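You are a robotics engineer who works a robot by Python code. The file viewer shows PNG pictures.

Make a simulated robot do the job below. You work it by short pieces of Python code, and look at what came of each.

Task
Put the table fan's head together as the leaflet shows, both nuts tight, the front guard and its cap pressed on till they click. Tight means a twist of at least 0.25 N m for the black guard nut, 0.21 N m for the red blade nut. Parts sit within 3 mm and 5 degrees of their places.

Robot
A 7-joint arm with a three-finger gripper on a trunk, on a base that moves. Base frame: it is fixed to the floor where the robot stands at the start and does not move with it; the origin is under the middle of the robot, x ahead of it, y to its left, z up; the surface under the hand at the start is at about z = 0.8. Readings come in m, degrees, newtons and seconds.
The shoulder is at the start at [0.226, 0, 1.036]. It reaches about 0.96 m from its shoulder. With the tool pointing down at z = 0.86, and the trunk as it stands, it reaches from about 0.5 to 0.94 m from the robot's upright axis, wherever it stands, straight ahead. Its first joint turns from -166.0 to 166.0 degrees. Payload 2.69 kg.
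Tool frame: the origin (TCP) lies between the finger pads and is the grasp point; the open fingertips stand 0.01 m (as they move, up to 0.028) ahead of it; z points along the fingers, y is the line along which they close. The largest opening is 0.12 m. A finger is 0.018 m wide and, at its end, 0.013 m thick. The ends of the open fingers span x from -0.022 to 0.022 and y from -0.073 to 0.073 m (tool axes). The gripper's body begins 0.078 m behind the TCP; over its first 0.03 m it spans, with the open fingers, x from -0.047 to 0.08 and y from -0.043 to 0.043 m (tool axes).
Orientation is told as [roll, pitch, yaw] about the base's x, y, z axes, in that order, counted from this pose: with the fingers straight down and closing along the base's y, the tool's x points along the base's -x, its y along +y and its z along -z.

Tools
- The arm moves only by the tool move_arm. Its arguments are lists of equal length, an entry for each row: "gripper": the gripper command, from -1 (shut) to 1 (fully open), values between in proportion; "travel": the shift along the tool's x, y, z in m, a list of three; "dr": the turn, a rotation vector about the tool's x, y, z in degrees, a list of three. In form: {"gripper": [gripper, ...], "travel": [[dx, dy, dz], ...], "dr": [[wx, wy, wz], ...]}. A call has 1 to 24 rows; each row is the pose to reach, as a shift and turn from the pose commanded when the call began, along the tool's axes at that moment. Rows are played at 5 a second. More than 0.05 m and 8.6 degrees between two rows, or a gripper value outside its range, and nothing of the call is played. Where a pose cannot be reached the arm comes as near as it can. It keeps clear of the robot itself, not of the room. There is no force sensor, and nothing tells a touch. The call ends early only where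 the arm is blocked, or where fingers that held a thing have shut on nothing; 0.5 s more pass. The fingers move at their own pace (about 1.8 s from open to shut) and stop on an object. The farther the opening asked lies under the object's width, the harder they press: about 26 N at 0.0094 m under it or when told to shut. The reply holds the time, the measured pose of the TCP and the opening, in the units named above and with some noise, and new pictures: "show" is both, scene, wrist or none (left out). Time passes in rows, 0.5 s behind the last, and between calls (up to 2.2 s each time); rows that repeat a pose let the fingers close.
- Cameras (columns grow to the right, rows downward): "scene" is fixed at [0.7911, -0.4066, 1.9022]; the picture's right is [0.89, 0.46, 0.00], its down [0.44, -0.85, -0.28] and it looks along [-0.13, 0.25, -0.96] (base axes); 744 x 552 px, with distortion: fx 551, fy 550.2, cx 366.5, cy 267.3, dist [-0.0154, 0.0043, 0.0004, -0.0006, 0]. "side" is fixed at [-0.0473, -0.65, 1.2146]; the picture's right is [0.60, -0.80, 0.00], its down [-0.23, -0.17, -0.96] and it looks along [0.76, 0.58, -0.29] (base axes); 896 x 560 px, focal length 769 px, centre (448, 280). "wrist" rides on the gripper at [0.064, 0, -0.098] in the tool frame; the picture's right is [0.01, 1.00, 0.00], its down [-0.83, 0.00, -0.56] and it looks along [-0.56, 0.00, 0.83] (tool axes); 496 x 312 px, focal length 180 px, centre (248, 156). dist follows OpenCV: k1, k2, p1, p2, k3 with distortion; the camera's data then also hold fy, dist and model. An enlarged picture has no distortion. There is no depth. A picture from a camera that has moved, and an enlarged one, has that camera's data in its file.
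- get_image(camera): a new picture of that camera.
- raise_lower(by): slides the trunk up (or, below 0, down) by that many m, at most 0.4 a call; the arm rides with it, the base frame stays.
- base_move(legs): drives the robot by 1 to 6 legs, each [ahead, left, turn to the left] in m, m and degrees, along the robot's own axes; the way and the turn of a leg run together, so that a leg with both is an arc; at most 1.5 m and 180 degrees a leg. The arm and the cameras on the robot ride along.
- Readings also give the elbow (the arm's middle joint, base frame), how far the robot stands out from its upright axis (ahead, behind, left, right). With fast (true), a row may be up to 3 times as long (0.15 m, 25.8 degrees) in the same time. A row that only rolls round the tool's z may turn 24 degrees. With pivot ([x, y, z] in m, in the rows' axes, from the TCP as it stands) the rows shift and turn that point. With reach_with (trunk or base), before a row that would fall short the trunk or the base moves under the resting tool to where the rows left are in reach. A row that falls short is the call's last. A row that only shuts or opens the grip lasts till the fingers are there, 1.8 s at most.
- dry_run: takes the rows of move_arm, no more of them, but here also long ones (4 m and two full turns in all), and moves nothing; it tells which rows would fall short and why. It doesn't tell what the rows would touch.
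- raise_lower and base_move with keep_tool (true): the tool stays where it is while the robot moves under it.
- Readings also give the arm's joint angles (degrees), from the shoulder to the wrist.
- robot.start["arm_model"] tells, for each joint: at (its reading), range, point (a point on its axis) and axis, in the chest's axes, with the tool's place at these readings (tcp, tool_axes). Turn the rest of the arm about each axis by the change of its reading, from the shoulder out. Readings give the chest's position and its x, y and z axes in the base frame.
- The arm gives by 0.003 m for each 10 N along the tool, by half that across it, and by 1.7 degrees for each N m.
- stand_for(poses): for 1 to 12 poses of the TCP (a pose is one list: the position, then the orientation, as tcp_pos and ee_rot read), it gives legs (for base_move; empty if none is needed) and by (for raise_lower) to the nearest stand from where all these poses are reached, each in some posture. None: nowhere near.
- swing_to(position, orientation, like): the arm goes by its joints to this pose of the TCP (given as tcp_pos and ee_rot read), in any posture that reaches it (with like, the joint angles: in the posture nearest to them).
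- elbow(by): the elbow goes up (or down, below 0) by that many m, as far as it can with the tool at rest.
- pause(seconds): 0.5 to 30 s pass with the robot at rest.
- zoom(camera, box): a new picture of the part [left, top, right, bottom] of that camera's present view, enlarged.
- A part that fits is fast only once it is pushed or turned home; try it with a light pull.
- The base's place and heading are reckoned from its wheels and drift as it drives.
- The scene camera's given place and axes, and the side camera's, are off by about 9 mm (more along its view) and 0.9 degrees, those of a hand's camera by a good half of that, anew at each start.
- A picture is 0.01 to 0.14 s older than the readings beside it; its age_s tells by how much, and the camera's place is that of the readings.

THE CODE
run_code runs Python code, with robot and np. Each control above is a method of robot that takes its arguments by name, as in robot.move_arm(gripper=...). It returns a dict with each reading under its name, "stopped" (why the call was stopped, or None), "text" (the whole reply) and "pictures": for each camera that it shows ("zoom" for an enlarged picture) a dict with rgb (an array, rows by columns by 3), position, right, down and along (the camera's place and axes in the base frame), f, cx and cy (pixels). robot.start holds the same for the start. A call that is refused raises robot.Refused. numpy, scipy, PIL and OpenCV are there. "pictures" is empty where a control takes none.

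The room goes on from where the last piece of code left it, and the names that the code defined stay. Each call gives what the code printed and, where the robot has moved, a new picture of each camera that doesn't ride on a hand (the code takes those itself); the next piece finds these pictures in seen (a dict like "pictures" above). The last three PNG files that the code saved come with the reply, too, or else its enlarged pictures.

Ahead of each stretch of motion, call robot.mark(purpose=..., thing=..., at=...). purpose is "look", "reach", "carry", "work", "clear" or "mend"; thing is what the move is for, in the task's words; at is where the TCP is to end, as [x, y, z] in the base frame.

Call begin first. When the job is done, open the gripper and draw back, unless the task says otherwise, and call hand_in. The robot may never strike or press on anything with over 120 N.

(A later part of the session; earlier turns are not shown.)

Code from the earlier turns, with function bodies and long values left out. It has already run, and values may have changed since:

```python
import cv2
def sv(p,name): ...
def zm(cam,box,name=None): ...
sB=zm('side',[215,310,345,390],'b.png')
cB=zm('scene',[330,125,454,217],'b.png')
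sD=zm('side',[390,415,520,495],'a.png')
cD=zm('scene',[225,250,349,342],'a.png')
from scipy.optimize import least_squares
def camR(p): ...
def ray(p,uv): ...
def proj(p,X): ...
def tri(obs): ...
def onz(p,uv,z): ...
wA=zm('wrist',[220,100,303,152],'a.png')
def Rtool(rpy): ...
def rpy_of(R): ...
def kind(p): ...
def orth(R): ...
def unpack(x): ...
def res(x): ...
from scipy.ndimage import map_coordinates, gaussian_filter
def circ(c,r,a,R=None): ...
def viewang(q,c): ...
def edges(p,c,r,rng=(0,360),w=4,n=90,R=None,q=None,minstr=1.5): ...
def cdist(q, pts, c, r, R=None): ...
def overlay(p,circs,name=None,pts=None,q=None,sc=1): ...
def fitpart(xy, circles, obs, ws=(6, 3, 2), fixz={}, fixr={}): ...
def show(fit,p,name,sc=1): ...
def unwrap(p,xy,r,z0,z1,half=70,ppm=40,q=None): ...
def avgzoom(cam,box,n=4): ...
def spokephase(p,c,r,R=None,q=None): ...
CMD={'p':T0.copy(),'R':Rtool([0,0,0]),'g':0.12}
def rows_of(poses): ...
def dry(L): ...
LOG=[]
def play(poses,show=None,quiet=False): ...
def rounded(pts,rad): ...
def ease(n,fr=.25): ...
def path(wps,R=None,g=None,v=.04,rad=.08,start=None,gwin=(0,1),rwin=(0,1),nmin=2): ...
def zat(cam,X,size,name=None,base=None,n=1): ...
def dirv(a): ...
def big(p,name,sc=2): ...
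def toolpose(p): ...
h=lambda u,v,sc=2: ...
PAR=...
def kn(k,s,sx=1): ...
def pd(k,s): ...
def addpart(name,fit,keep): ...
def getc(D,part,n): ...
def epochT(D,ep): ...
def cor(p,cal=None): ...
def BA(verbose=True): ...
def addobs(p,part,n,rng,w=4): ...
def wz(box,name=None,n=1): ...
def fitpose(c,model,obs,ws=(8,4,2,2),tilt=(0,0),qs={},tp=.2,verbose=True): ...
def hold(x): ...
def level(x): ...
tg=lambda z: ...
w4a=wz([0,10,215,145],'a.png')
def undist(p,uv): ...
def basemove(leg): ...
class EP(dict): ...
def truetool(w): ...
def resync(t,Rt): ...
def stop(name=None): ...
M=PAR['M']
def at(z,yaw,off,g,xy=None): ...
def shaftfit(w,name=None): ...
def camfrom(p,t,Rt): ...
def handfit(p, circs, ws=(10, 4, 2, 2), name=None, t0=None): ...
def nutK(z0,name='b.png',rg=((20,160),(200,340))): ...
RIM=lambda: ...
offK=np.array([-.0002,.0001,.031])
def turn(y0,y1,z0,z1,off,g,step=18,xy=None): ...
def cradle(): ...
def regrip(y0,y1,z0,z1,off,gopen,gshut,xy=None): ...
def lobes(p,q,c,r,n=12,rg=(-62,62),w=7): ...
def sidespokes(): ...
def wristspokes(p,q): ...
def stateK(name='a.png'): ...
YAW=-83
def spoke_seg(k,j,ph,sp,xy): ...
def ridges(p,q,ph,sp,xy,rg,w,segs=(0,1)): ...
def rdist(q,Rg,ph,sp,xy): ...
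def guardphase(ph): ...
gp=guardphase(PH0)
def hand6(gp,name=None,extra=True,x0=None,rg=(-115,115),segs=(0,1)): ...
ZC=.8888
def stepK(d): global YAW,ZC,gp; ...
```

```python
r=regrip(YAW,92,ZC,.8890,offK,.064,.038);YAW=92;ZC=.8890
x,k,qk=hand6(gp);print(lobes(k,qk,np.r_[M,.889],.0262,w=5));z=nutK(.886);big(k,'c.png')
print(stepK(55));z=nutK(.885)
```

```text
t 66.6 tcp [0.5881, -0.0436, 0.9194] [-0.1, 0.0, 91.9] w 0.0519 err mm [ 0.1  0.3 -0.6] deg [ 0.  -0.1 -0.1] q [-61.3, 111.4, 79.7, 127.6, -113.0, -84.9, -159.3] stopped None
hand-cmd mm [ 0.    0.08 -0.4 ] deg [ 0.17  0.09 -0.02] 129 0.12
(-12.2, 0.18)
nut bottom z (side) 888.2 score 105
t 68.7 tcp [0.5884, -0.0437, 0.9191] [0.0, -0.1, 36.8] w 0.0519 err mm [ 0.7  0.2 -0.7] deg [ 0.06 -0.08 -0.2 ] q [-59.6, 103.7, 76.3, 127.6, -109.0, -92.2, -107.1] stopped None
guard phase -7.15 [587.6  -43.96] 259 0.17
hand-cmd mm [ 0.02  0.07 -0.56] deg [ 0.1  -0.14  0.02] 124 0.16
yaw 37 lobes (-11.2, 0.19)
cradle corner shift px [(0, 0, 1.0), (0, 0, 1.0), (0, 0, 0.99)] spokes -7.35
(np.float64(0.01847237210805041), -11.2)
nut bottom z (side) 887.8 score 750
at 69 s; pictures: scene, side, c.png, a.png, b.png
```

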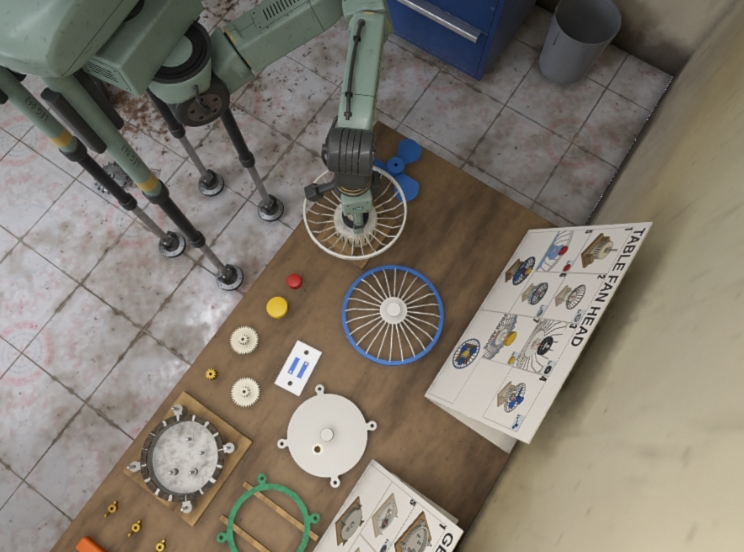

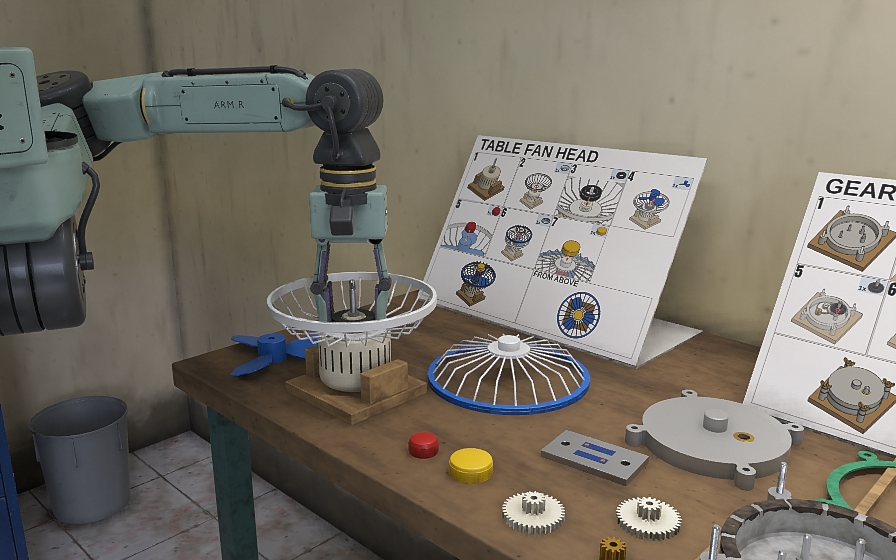

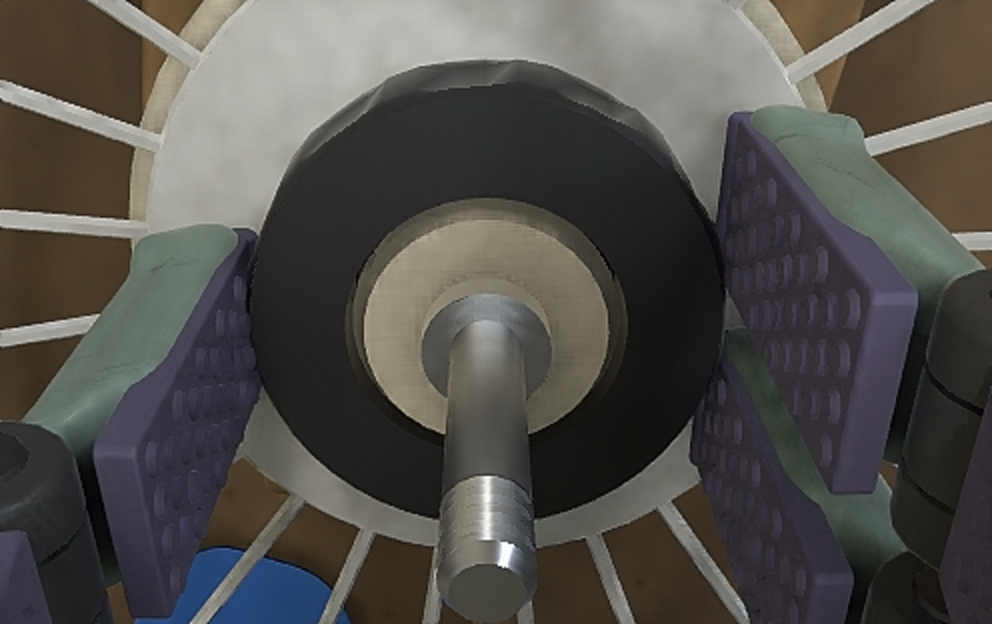

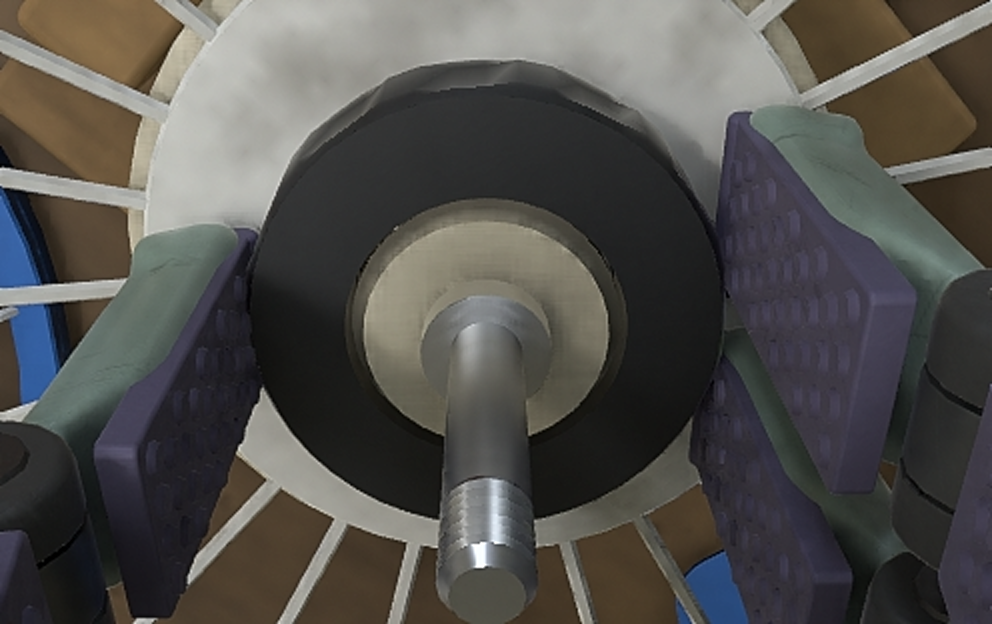

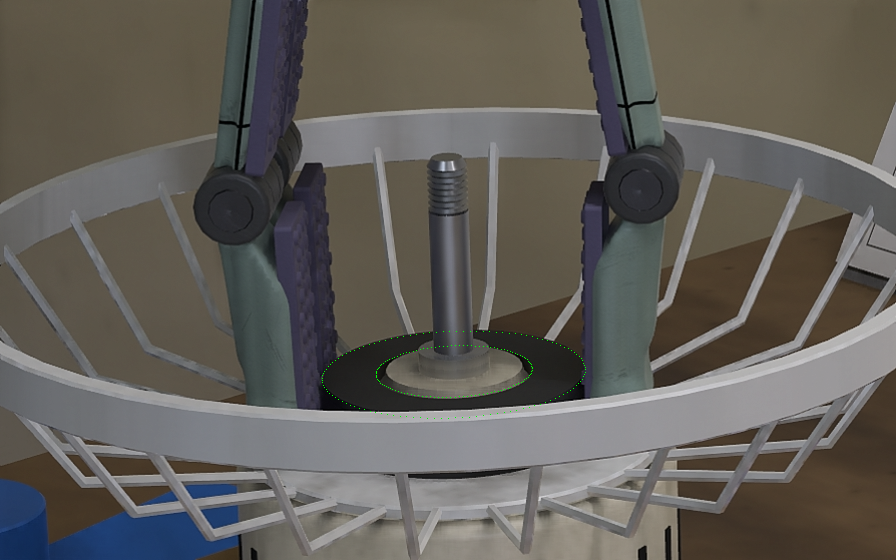

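```python
print(stepK(45));z=nutK(.884)
```

```text
t 70.5 tcp [0.5883, -0.0439, 0.9189] [-0.2, -0.4, -6.4] w 0.0519 err mm [ 0.7 -0.1 -0.8] deg [-0.25 -0.37  1.6 ] q [-58.2, 98.0, 73.7, 127.7, -106.2, -97.6, -65.6] stopped None
guard phase -7.14 [587.59 -43.98] 253 0.18
hand-cmd mm [-0.23  0.03 -0.63] deg [-0.1  -0.39  1.61] 130 0.11
yaw -8 lobes (-10.7, 0.2)
cradle corner shift px [(0, 0, 1.0), (0, 0, 1.0), (0, 0, 0.99)] spokes -7.49
(np.float64(1.611260749118371), -10.7)
nut bottom z (side) 891.0 score 228
at 70 s; pictures: scene, side, a.png, b.png
```

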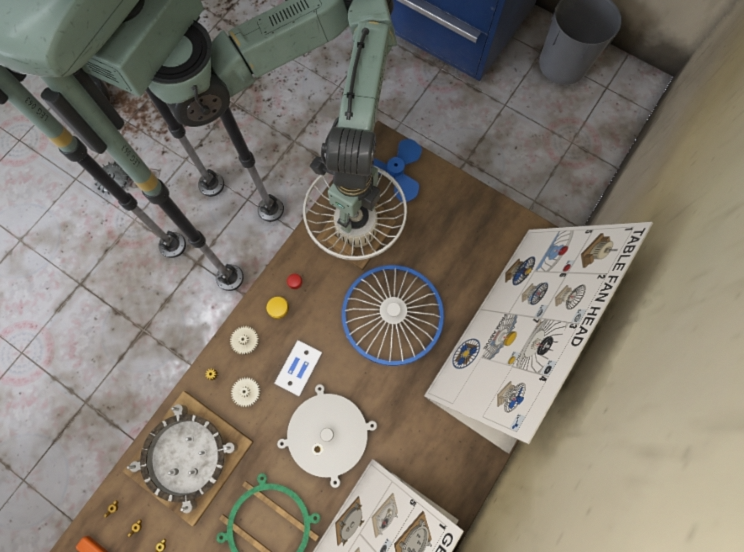

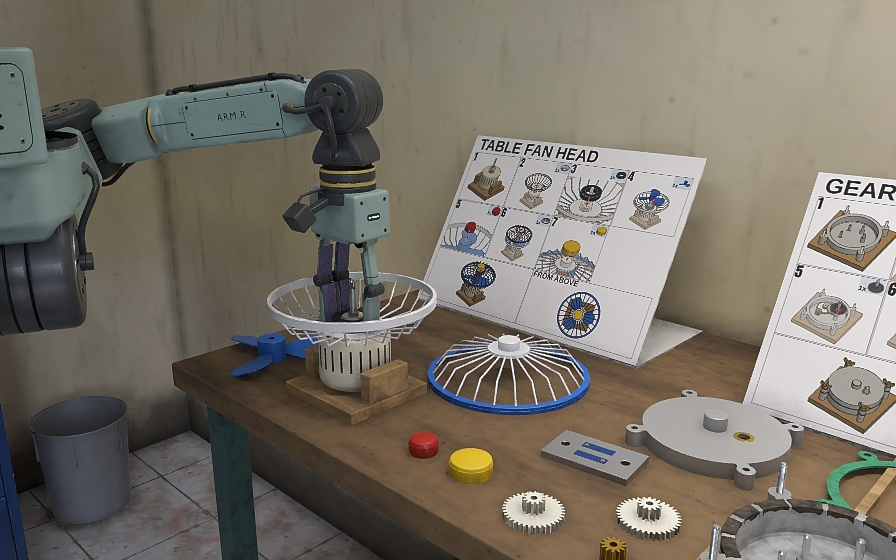

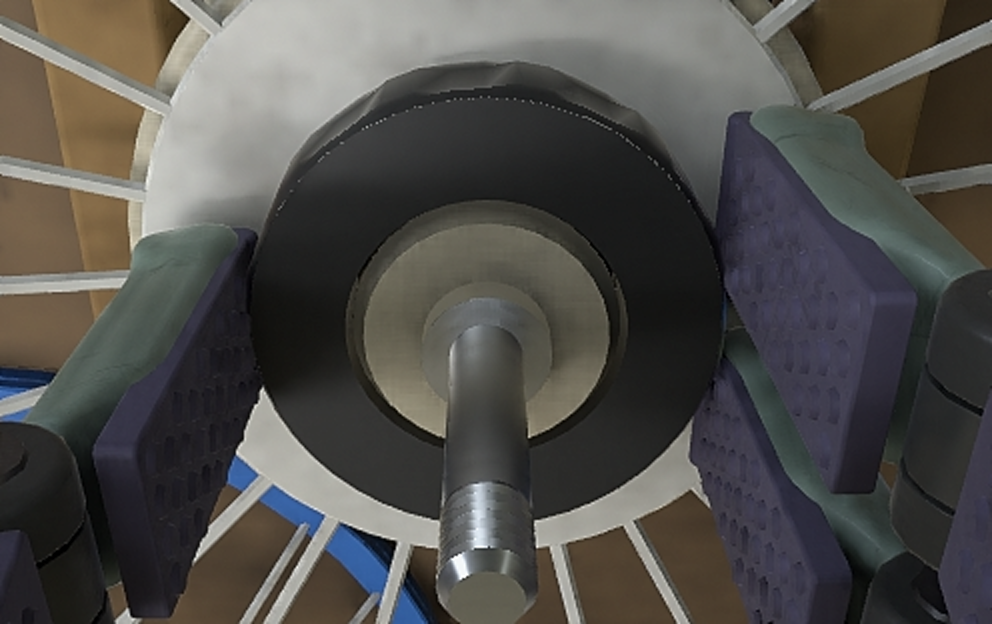

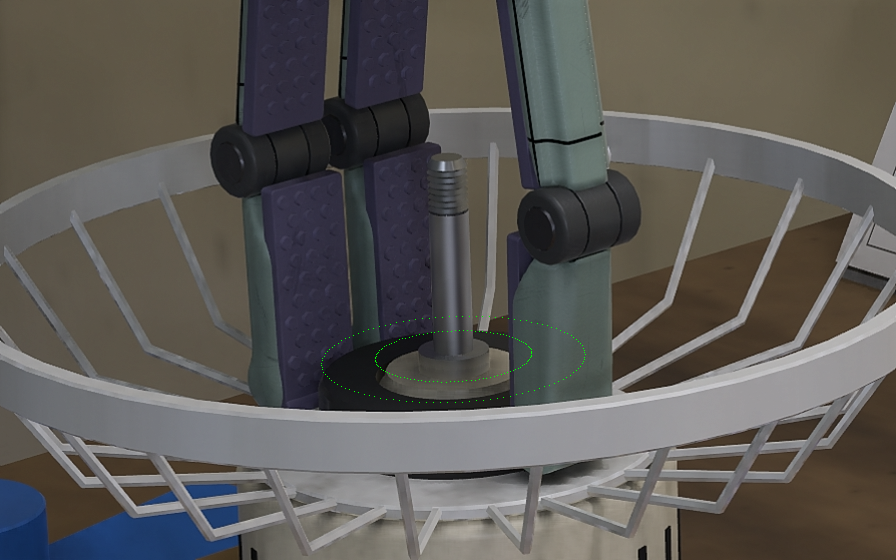

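```python
B=PAR['B'];p0=CMD['p'].copy();Rc=CMD['R']
robot.mark(purpose='clear',thing='black guard nut',at=[float(M[0]),float(M[1]),.99])
play([(p0,Rc,.064)],quiet=True)
robot.mark(purpose='reach',thing='blade',at=[float(B[0]),float(B[1]),.849])
r=play(path([[M[0],M[1],1.005],[B[0],B[1],1.005],[B[0],B[1],.872]],Rtool([0,0,-7.2]),.056,v=.036,rad=.04,gwin=(.4,.8)))
w14=stop('a.png');w14k=zat('wrist',np.r_[B,.8305],3.5);s14=zat('side',np.r_[B,.84],6,'b.png')
BM={'hole':(.030,.0043),'hub':(.0295,.0188),'hb':(.0003,.0188)}
q=camfrom(w14k,CMD['p'],CMD['R'])
f14=fitpose(np.r_[B,.8005],BM,[(w14k,'hole',(0,360)),(w14k,'hub',(110,250))],tp=1e-4,qs={id(w14k):q})
overlay(w14k,list(f14[0].values()),'c.png',np.vstack([e for a,b,e in f14[1]]),q=q,sc=2);print(B,onz(q,proj(q,f14[0]['hole'][0])[0],.8305+.0005))
```

```text
t 74.2 tcp [0.5989, 0.1259, 0.8704] [0.1, 0.2, -7.4] w 0.0558 err mm [-0.9  2.  -1.6] deg [ 0.12  0.19 -0.2 ] q [-81.3, 96.7, 82.1, 124.3, -100.1, -93.0, -36.7] stopped None
cam-cmd mm [-2.06 -0.38 -1.68] deg [0.26 0.13 0.19]
pos [600.47 123.17 802.05] tilt deg [-0. -0.] [(60, 0.19), (60, 0.26)]
[0.5998 0.1239] [0.6009 0.1231 0.831 ]
at 74 s; pictures: scene, side, a.png, b.png, c.png
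```

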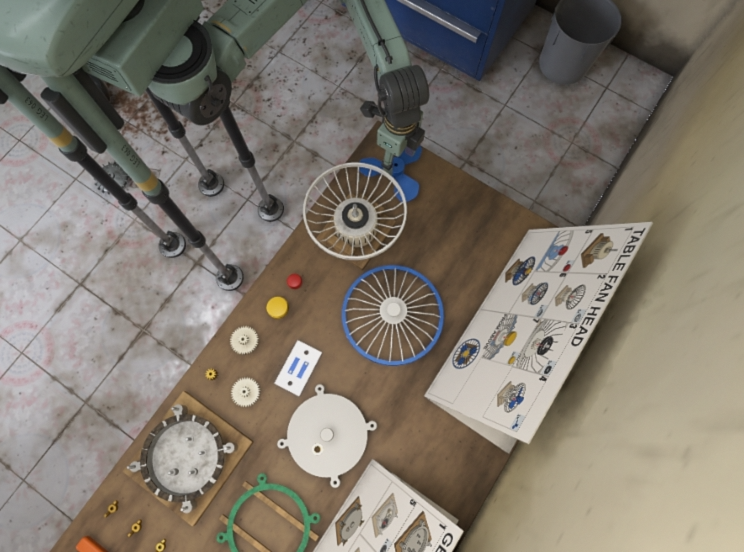

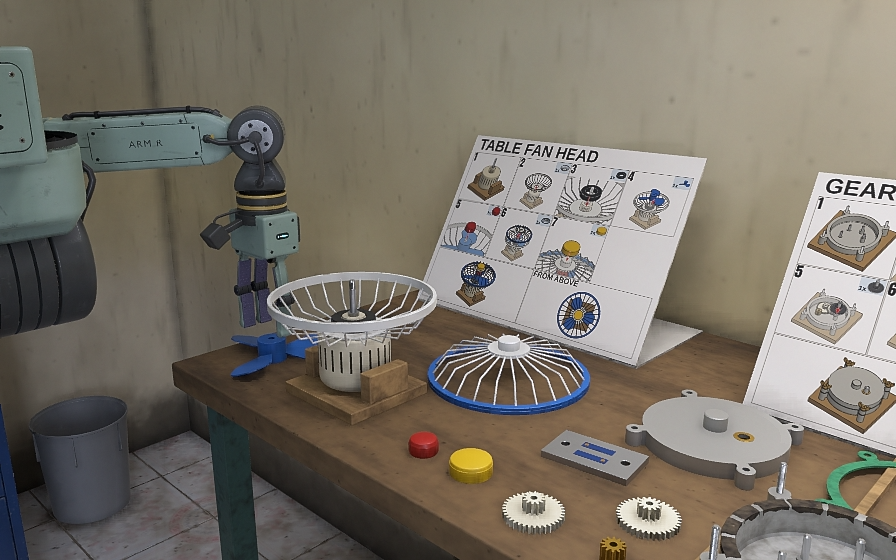

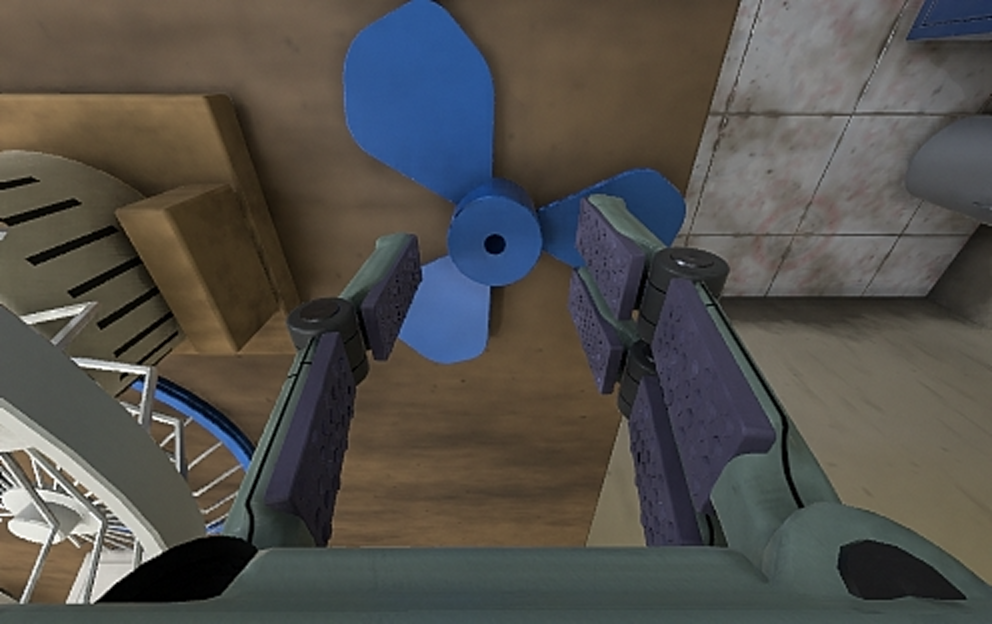

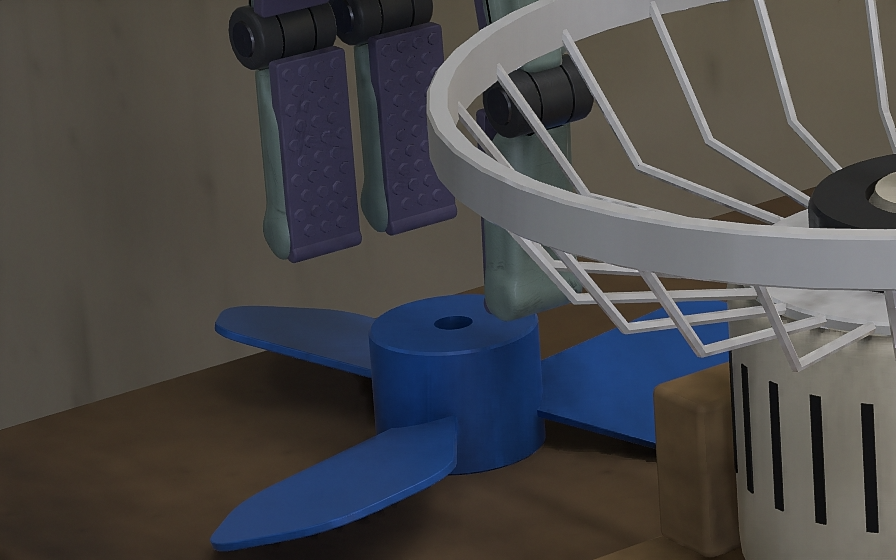

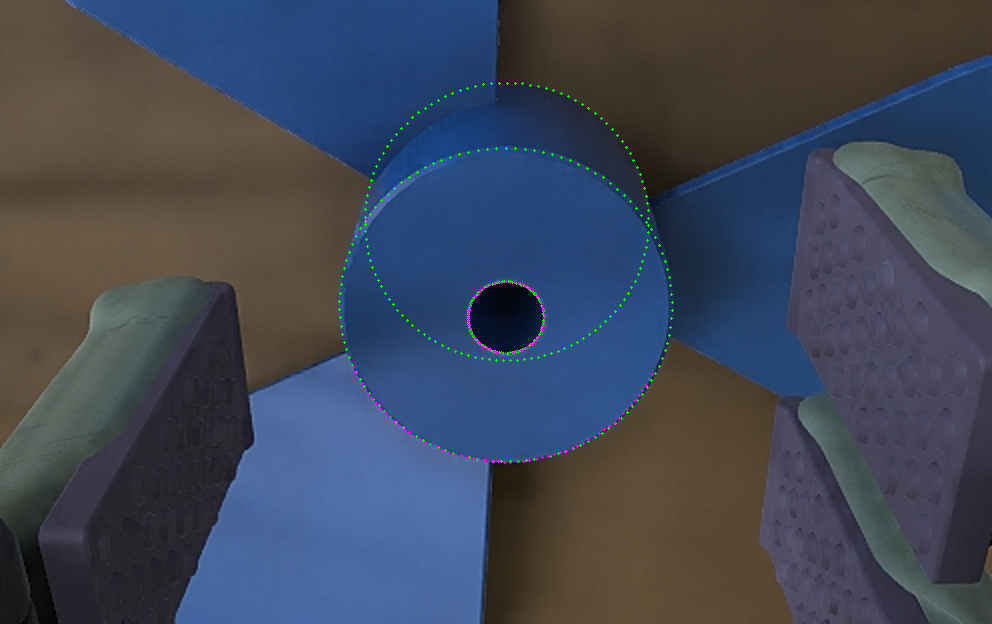

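```python
G3=np.array([.6007,.1231,.849]);Rg=CMD['R']
r=play(path([G3],g=.048,v=.01)+[(G3,Rg,.024)])
assert .033<r['grip_width']<.041
s15=zat('side',np.r_[B,.83],6,'c.png')
robot.mark(purpose='carry',thing='blade',at=[float(M[0]),float(M[1]),.955])
ps=path([G3+[0,0,.168],[M[0],M[1],1.017],[M[0],M[1],1.0]],Rtool([0,0,52.8]),v=.036,rad=.04,rwin=(.42,1));print(len(ps))
r=play(ps)
w16=stop();w16k=wz([170,80,330,181],n=2);s16=zat('side',np.r_[M,.96],6,n=3);c16=zat('scene',np.r_[M,.96],6,n=3)
q16=camfrom(w16k,CMD['p']+[0,0,-.0005],CMD['R'])
f16=fitpose(np.r_[M,.9515],BM,[(w16k,'hole',(0,360)),(w16k,'hub',(130,230)),(s16,'hole',(0,360)),(s16,'hb',(-70,70)),(s16,'hub',(130,230))],tp=.02,qs={id(w16k):q16},ws=(6,3,2,2))
show(f16,s16,'a.png');show(f16,c16,'b.png');print(M)
```

```text
t 76.3 tcp [0.6001, 0.1246, 0.8477] [0.5, -0.1, -7.3] w 0.0369 err mm [-0.6  1.5 -1.3] deg [ 0.48 -0.16 -0.1 ] q [-81.3, 95.9, 85.0, 125.3, -97.3, -90.8, -37.2] stopped None
17
t 80.0 tcp [0.5882, -0.0422, 0.9982] [-0.2, 0.0, 52.8] w 0.0369 err mm [ 0.4  1.5 -1.8] deg [-0.12 -0.16 -0.  ] q [-61.0, 112.0, 68.4, 121.6, -119.9, -95.2, -119.4] stopped None
cam-cmd mm [-1.19 -0.08 -0.81] deg [ 0.01 -0.13  0.2 ]
pos [588.3  -43.04 950.32] tilt deg [ 0.31 -1.  ] [(60, 0.34), (60, 0.39), (60, 0.41), (39, 0.37), (59, 0.23)]
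[ 0.5878 -0.0437]
at 80 s; pictures: scene, side, c.png, a.png, b.png
```

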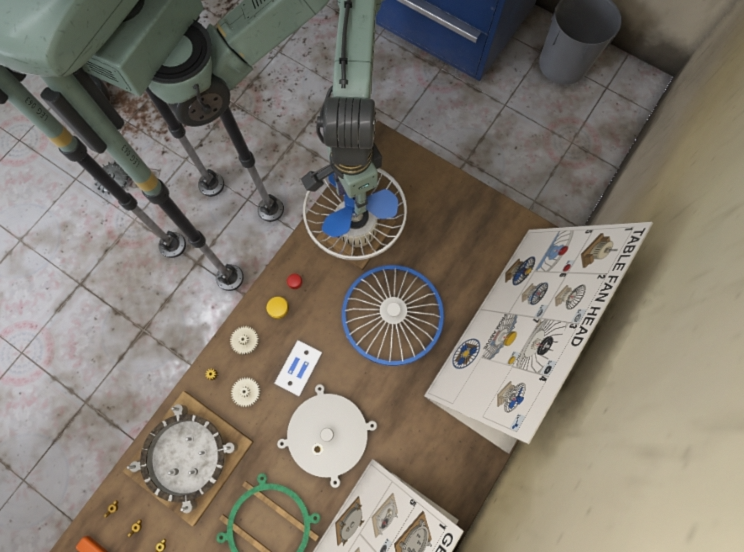

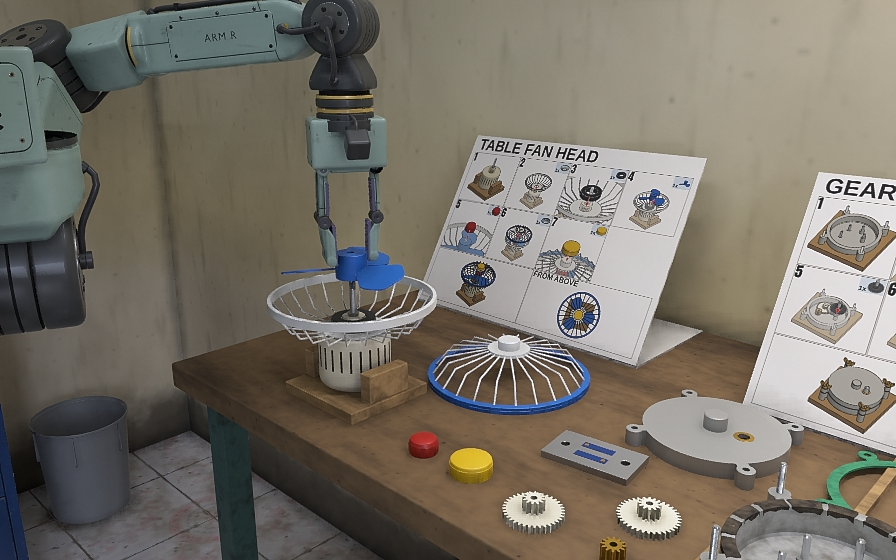

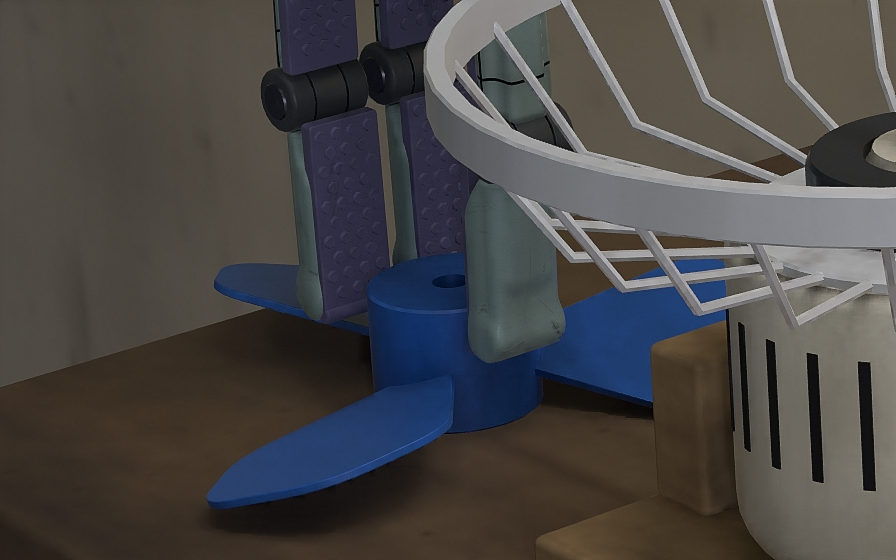

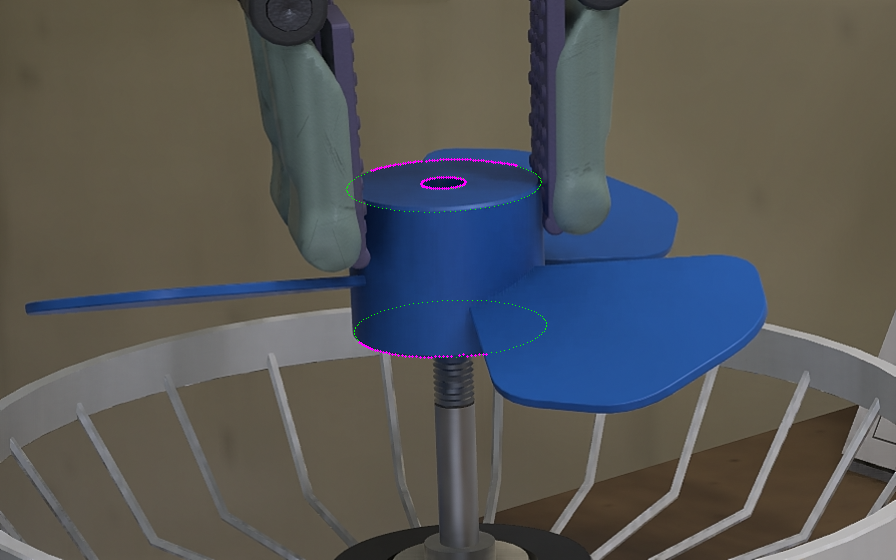

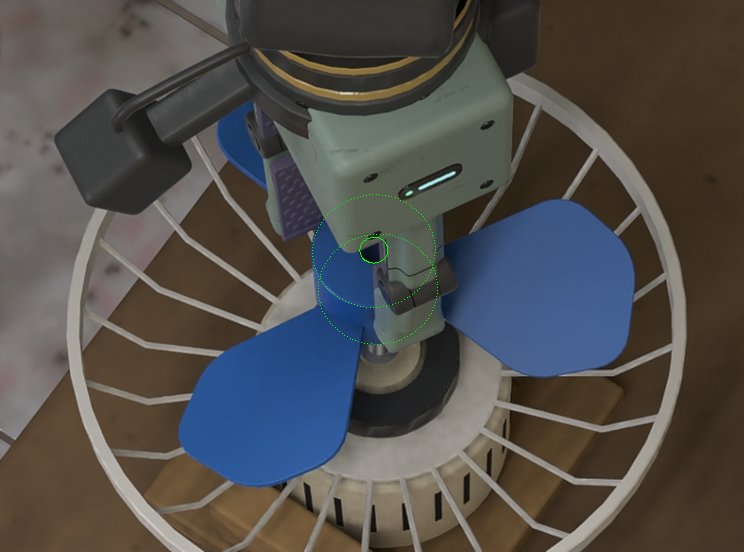

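```python
x,k,qk=hand6(gp,'c.png',extra=False,x0=[0,0,-.0005,0,0,0],segs=(1,))
fB2=fitpart(PAR['B'],{'hole':(.8305,.0043),'hub':(.830,.0188),'hb':(.8008,.0188)},[(sB,'hole',(0,360)),(cB,'hole',(0,360)),(sB,'hub',(100,260)),(cB,'hub',(160,260)),(cB,'hub',(90,130)),(sB,'hb',(5,80)),(cB,'hb',(-70,0))])
zb=fB2[0]['hole'][0][2]-.030;BM={n:(c[2]-zb,r) for n,(c,r) in fB2[0].items()};print(BM)
f16=fitpose(f16[2][:3],BM,[(k,'hole',(0,360)),(k,'hub',(130,230)),(k,'hb',(-60,-5)),(s16,'hole',(0,360)),(s16,'hb',(-80,15)),(s16,'hub',(130,230)),(c16,'hb',(-90,-50))],tp=.02,qs={id(k):qk},ws=(3,2,2))
overlay(k,list(f16[0].values()),'a.png',np.vstack([e for a,b,e in f16[1] if a is k]),q=qk,sc=2);show(f16,c16,'b.png')
print({n:v[0] for n,v in f16[0].items()})
```

```text
hand-cmd mm [-0.08  0.26 -0.23] deg [0.04 0.04 0.11] 38 0.07
xy [0.5997 0.1238] {'hole': (np.float64(0.8304), np.float64(8.57)), 'hub': (np.float64(0.8302), np.float64(37.22)), 'hb': (np.float64(0.8006), np.float64(37.54))} [(90, 0.07), (90, 0.18), (90, 0.15), (90, 0.25), (90, 0.22), (90, 0.33), (90, 0.02)]
{'hole': (np.float64(0.030000000000000027), np.float64(0.004285831450430685)), 'hub': (np.float64(0.029864699886914314), np.float64(0.018610054403456845)), 'hb': (np.float64(0.00022512085558279438), np.float64(0.018767795092899116))}
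pos [587.73 -43.06 950.3 ] tilt deg [-0.38  0.15] [(60, 0.24), (60, 0.56), (59, 0.31), (60, 0.37), (60, 0.81), (60, 0.36), (22, 1.45)]
{'hole': array([ 0.5878, -0.0429,  0.9803]), 'hub': array([ 0.5878, -0.0429,  0.9802]), 'hb': array([ 0.5877, -0.0431,  0.9505])}
at 80 s; pictures: c.png, a.png, b.png
```

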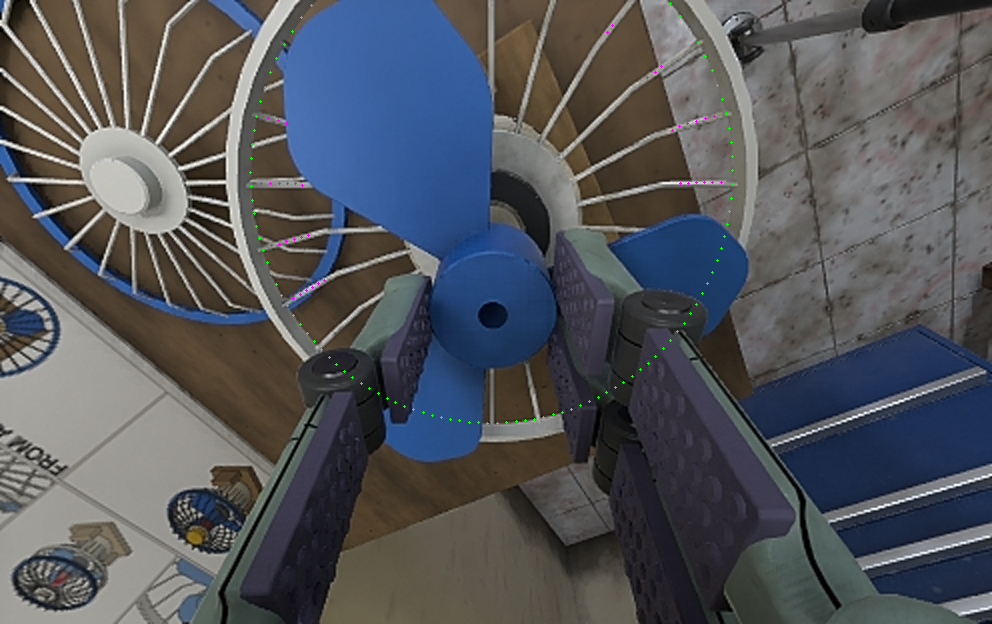

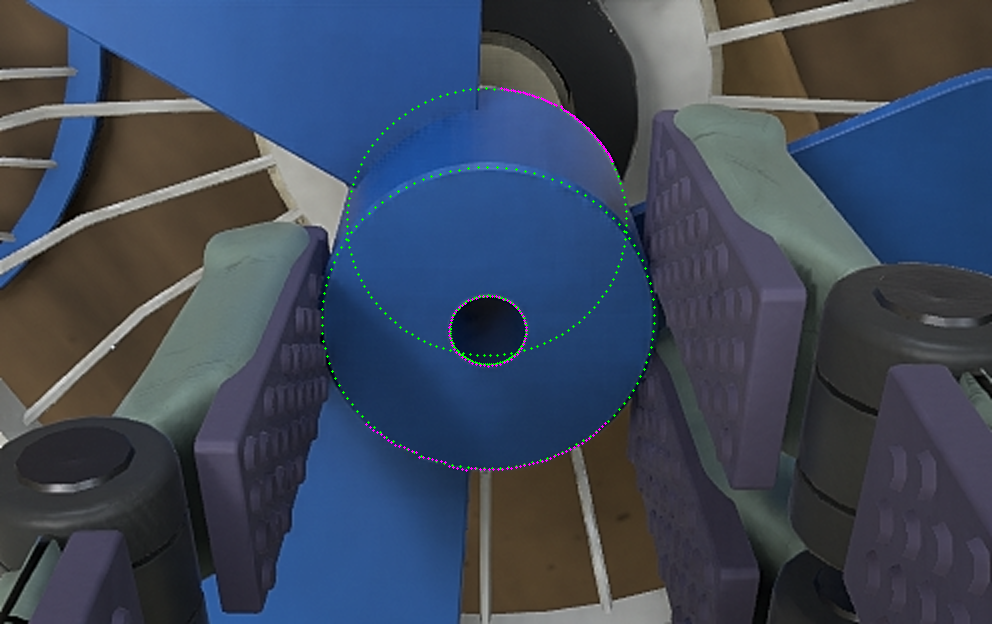

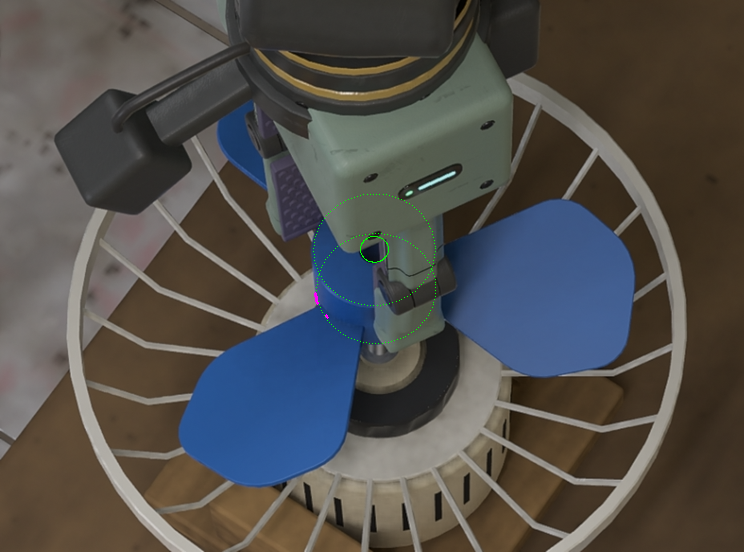

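```python
p0=CMD['p']+np.r_[M-f16[2][:2],0]+[-.0001,0,0];zb0=f16[2][2];Rb=CMD['R']
pz=lambda z:p0+[0,0,z-zb0]
r=play([(pz(z),Rb,.024) for z in(.949,.9465,.944,.9415,.939)])
if LOG[-1]['e'][2]<.002:
    r=play(path([pz(.9055)],v=.008))
s17=zat('side',np.r_[M,.93],6,n=2);x,k,qk=hand6(gp,extra=False,x0=[0,0,0,0,0,0],segs=(1,))
f17=fitpose(np.r_[M,.9065],BM,[(k,'hub',(130,230)),(s17,'hub',(130,230)),(s17,'hub',(-50,50))],tp=.005,qs={id(k):qk},ws=(6,3,2))
show(f17,s17,'a.png');big(k,'b.png')
```

```text
t 81.3 tcp [0.5875, -0.0433, 0.9871] [-0.2, 0.0, 52.7] w 0.0369 err mm [-0.4  1.1 -1.6] deg [-0.12 -0.16 -0.1 ] q [-60.9, 111.3, 69.5, 122.7, -118.8, -94.3, -119.8] stopped None
t 82.8 tcp [0.5869, -0.0425, 0.9537] [-0.2, 0.0, 52.7] w 0.0369 err mm [-1.   1.9 -1.5] deg [-0.12 -0.16 -0.1 ] q [-60.8, 109.0, 73.2, 125.3, -115.0, -91.8, -120.8] stopped None
hand-cmd mm [-0.45  0.34  0.33] deg [-0.05 -0.06  0.01] 54 0.07
pos [587.99 -43.36 906.14] tilt deg [ 0.45 -1.27] [(60, 0.39), (53, 0.13), (60, 0.2)]
at 83 s; pictures: scene, side, a.png, b.png
```

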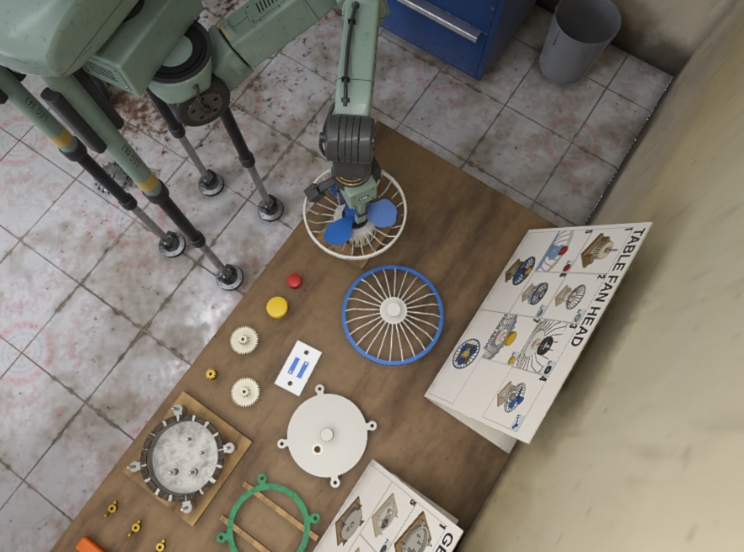

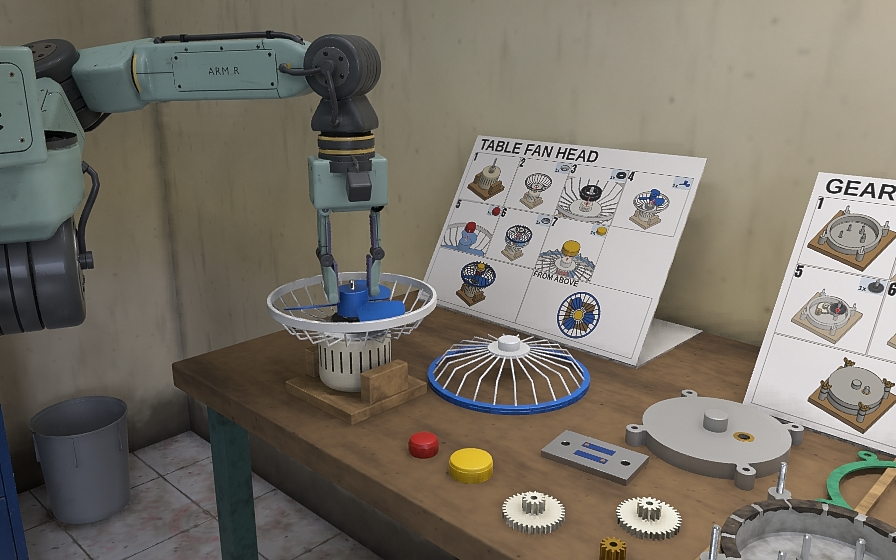

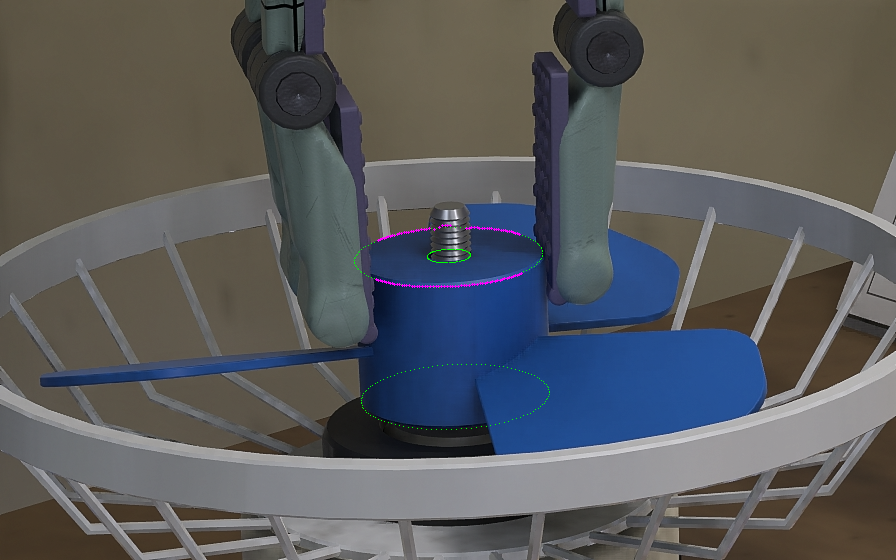

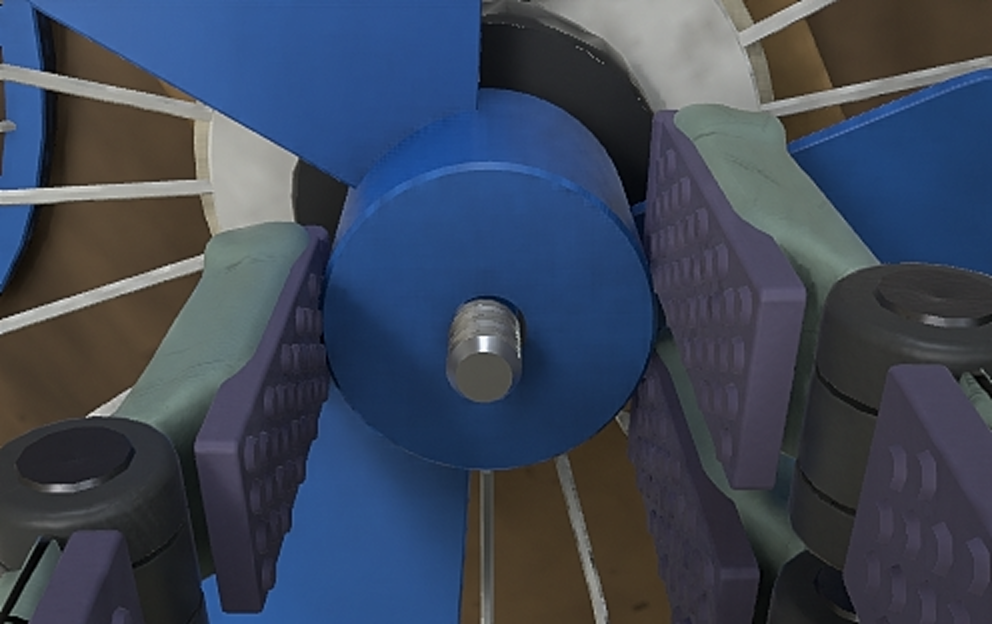

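```python
def maskpts(p,test,X):
    im=p['rgb'].astype(float);m=test(im).astype(np.uint8);m=cv2.morphologyEx(m,cv2.MORPH_OPEN,np.ones((3,3),np.uint8))
    cs,_=cv2.findContours(m,cv2.RETR_EXTERNAL,cv2.CHAIN_APPROX_NONE);u=proj(cor(p),X)[0]
    return max(cs,key=lambda c:cv2.pointPolygonTest(c,(float(u[0]),float(u[1])),True))[:,0].astype(float)
Rd=tri([(cor(sD),(232,161)),(cor(cD),(416,181)),(cor(wA),(320,165))])[0];Yl=tri([(cor(sD),(560,303)),(cor(cD),(313,339)),(cor(wA),(158,153))])[0];print(Rd,Yl)
p0=CMD['p'].copy()
robot.mark(purpose='clear',thing='blade',at=[float(M[0]),float(M[1]),1.0])
play([(p0,Rb,.05)],quiet=True)
robot.mark(purpose='reach',thing='red blade nut',at=[float(Rd[0]),float(Rd[1]),.831])
r=play(path([[p0[0],p0[1],1.005],[Rd[0],Rd[1],1.0],[Rd[0],Rd[1],.853]],Rtool([0,0,50]),.05,v=.036,rad=.04))
w18k=wz([170,70,330,171],n=2);s18=zat('side',Rd,6,'b.png');q18=camfrom(w18k,CMD['p']+[0,0,-.0005],CMD['R'])
overlay(w18k,[(np.r_[Rd[:2],.801],.015),(np.r_[Rd[:2],.8105],.015),(np.r_[Rd[:2],.8145],.0135)],'a.png',q=q18,sc=2)
```

```text
[ 0.5241 -0.201   0.8163] [ 0.5194 -0.2648  0.8158]
t 86.6 tcp [0.5229, -0.2001, 0.85] [0.1, -0.3, 50.0] w 0.0502 err mm [-1.2  0.9 -3. ] deg [ 0.29 -0.12  0.  ] q [-32.3, 102.3, 86.7, 131.2, -101.3, -84.6, -148.9] stopped None
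at 87 s; pictures: scene, side, b.png, a.png
```

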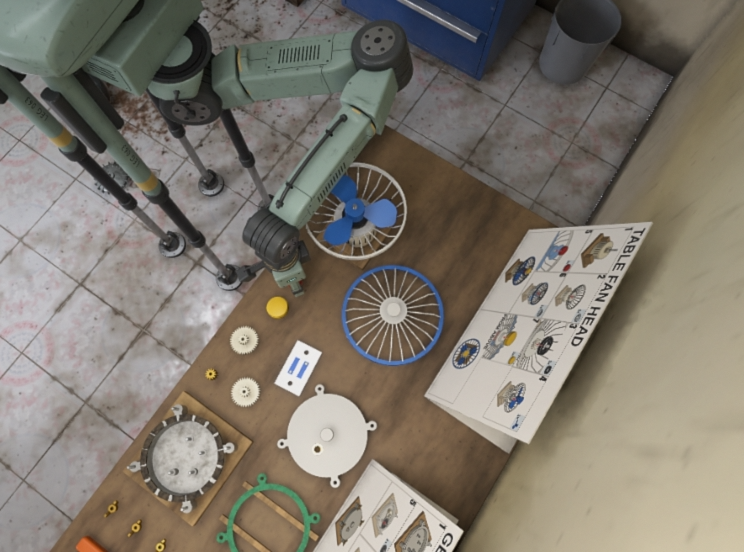

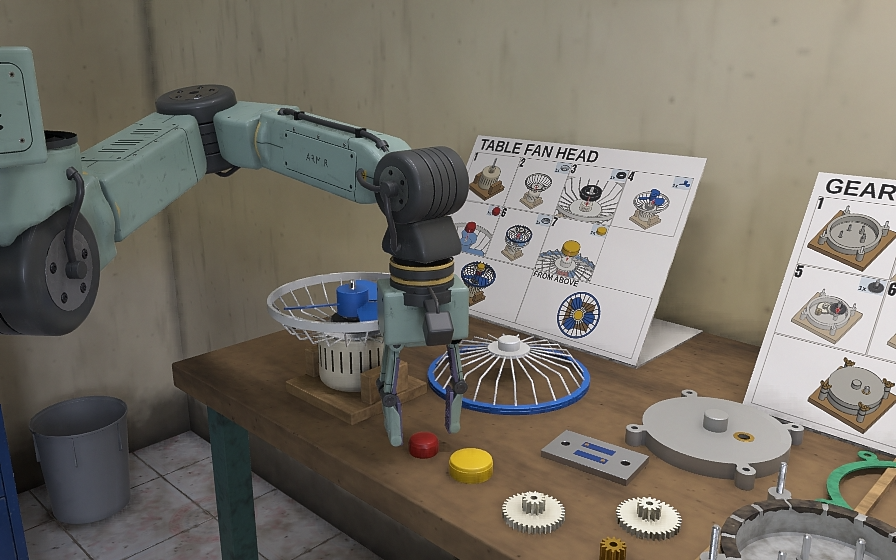

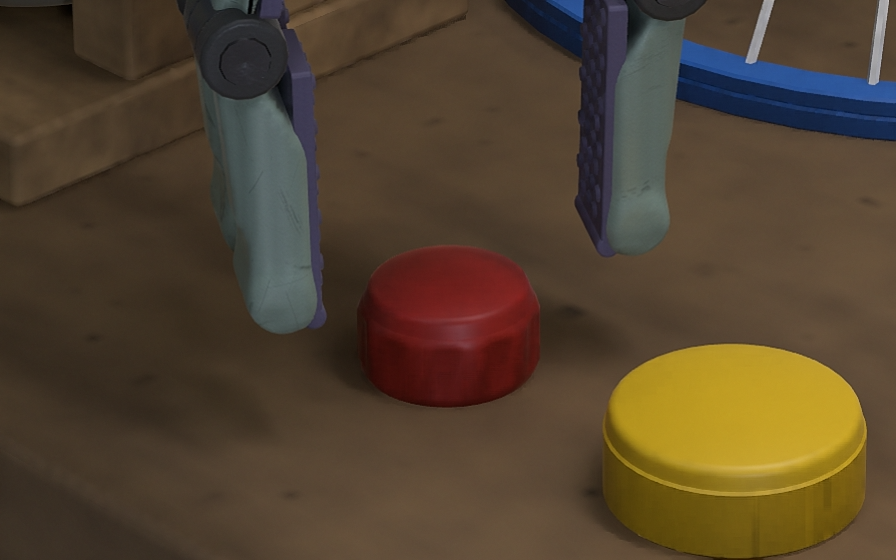

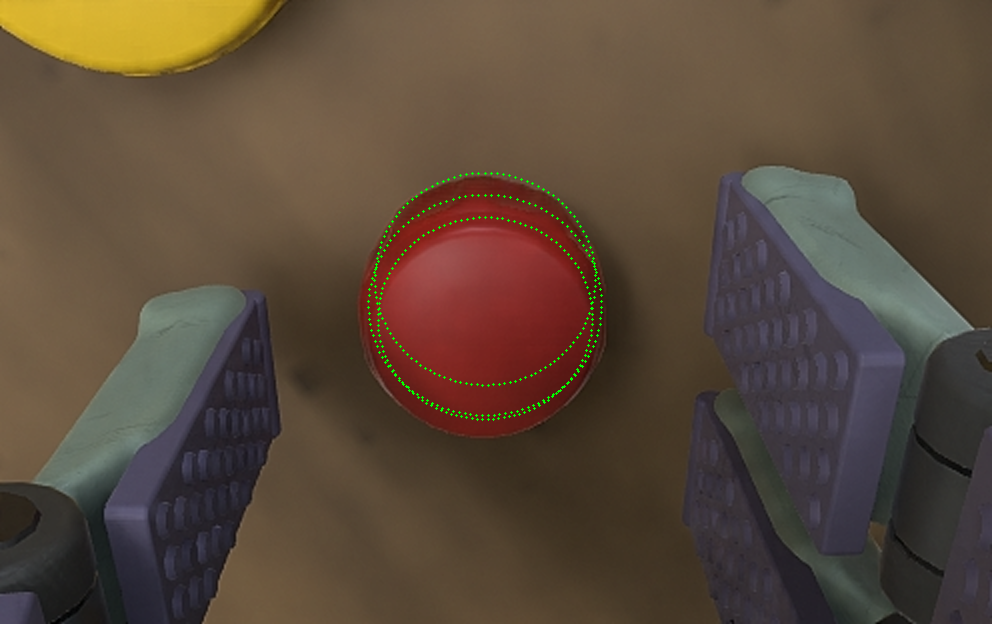

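```python
from scipy.spatial import ConvexHull
redf=lambda im:(im[...,0]-im[...,1])/(im[...,0]+im[...,1]+8)-.27
yelf=lambda im:(im[...,1]-im[...,2])/(im[...,1]+im[...,2]+8)-.36
def sil(p,fn,X,q=None):
    im=gaussian_filter(p['rgb'].astype(float),(.7,.7,0));v=cv2.resize(fn(im).astype(np.float32),None,fx=4,fy=4,interpolation=cv2.INTER_CUBIC)
    m=cv2.morphologyEx((v>0).astype(np.uint8),cv2.MORPH_OPEN,np.ones((5,5),np.uint8))
    cs,_=cv2.findContours(m,cv2.RETR_EXTERNAL,cv2.CHAIN_APPROX_NONE);u=(proj(q or cor(p),X)[0]+.5)*4-.5
    c=max([c for c in cs if len(c)>200],key=lambda c:cv2.pointPolygonTest(c,(float(u[0]),float(u[1])),True))[:,0].astype(float)
    c=(c+.5)/4-.5;return c[np.linspace(0,len(c)-1,120).astype(int)]
def hulld(q,pts,c,prof,R=None):
    Rm=np.eye(3) if R is None else R;a=np.linspace(0,2*np.pi,120,endpoint=False)
    U=np.vstack([proj(q,circ(c+Rm[:,2]*z,r,a,R)) for z,r in prof]);E=ConvexHull(U).equations
    return (pts@E[:,:2].T+E[:,2]).max(1)
SI=[(cor(p),sil(p,redf,Rd-[0,0,.006])) for p in(sD,cD,wA,w4a,s18)]
prof=lambda x:[(.0005,x[2]),(x[3],x[2]),(x[4],x[5])]
s=least_squares(lambda x:np.concatenate([hulld(q,e,np.r_[x[:2],.8003],prof(x)) for q,e in SI]),np.r_[Rd[:2],.015,.011,.016,.013],loss='soft_l1',f_scale=.5,x_scale=1e-3)
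print(s.x*1000,np.median(abs(s.fun.reshape(5,-1)),1));RP=prof(s.x);Rd2=s.x[:2]
e=sil(w18k,redf,Rd-[0,0,.006],q18)
s=least_squares(lambda x:hulld(q18,e,x,RP),np.r_[Rd2,.8003],loss='soft_l1',f_scale=.5,x_scale=1e-3);print('from hand',s.x*1000,np.median(abs(s.fun)))
overlay(w18k,[(s.x+[0,0,z],r) for z,r in RP],'a.png',e,q=q18,sc=2)
for sg,u in((1,(245,62)),): print(proj(cor(s18),CMD['p']+CMD['R']@[PAR['gx'][0]+.013,.0384,PAR['g35'][1]-.0005]),u)
SI=[(cor(p),sil(p,yelf,Yl-[0,0,.006])) for p in(sD,cD,wA,w4a)]
s=least_squares(lambda x:np.concatenate([hulld(q,e,np.r_[x[:2],.8003],prof(x)) for q,e in SI]),np.r_[Yl[:2],.021,.011,.016,.019],loss='soft_l1',f_scale=.5,x_scale=1e-3)
print(s.x*1000,np.median(abs(s.fun.reshape(4,-1)),1));YP=prof(s.x);Yl2=s.x[:2]
```

```text
[ 524.1472 -200.636    15.4872   12.3327   16.0845   13.815 ] [0.3165 0.6802 0.3188 0.3672 0.6978]
from hand [ 524.8481 -200.5644  801.2468] 0.3277719994105581
[[245.8104  49.7634]] (245, 62)
[ 519.7033 -264.9735   21.7659   13.7534   16.2004   20.4169] [0.2262 0.2402 0.3252 0.2984]
at 87 s; pictures: a.png
```

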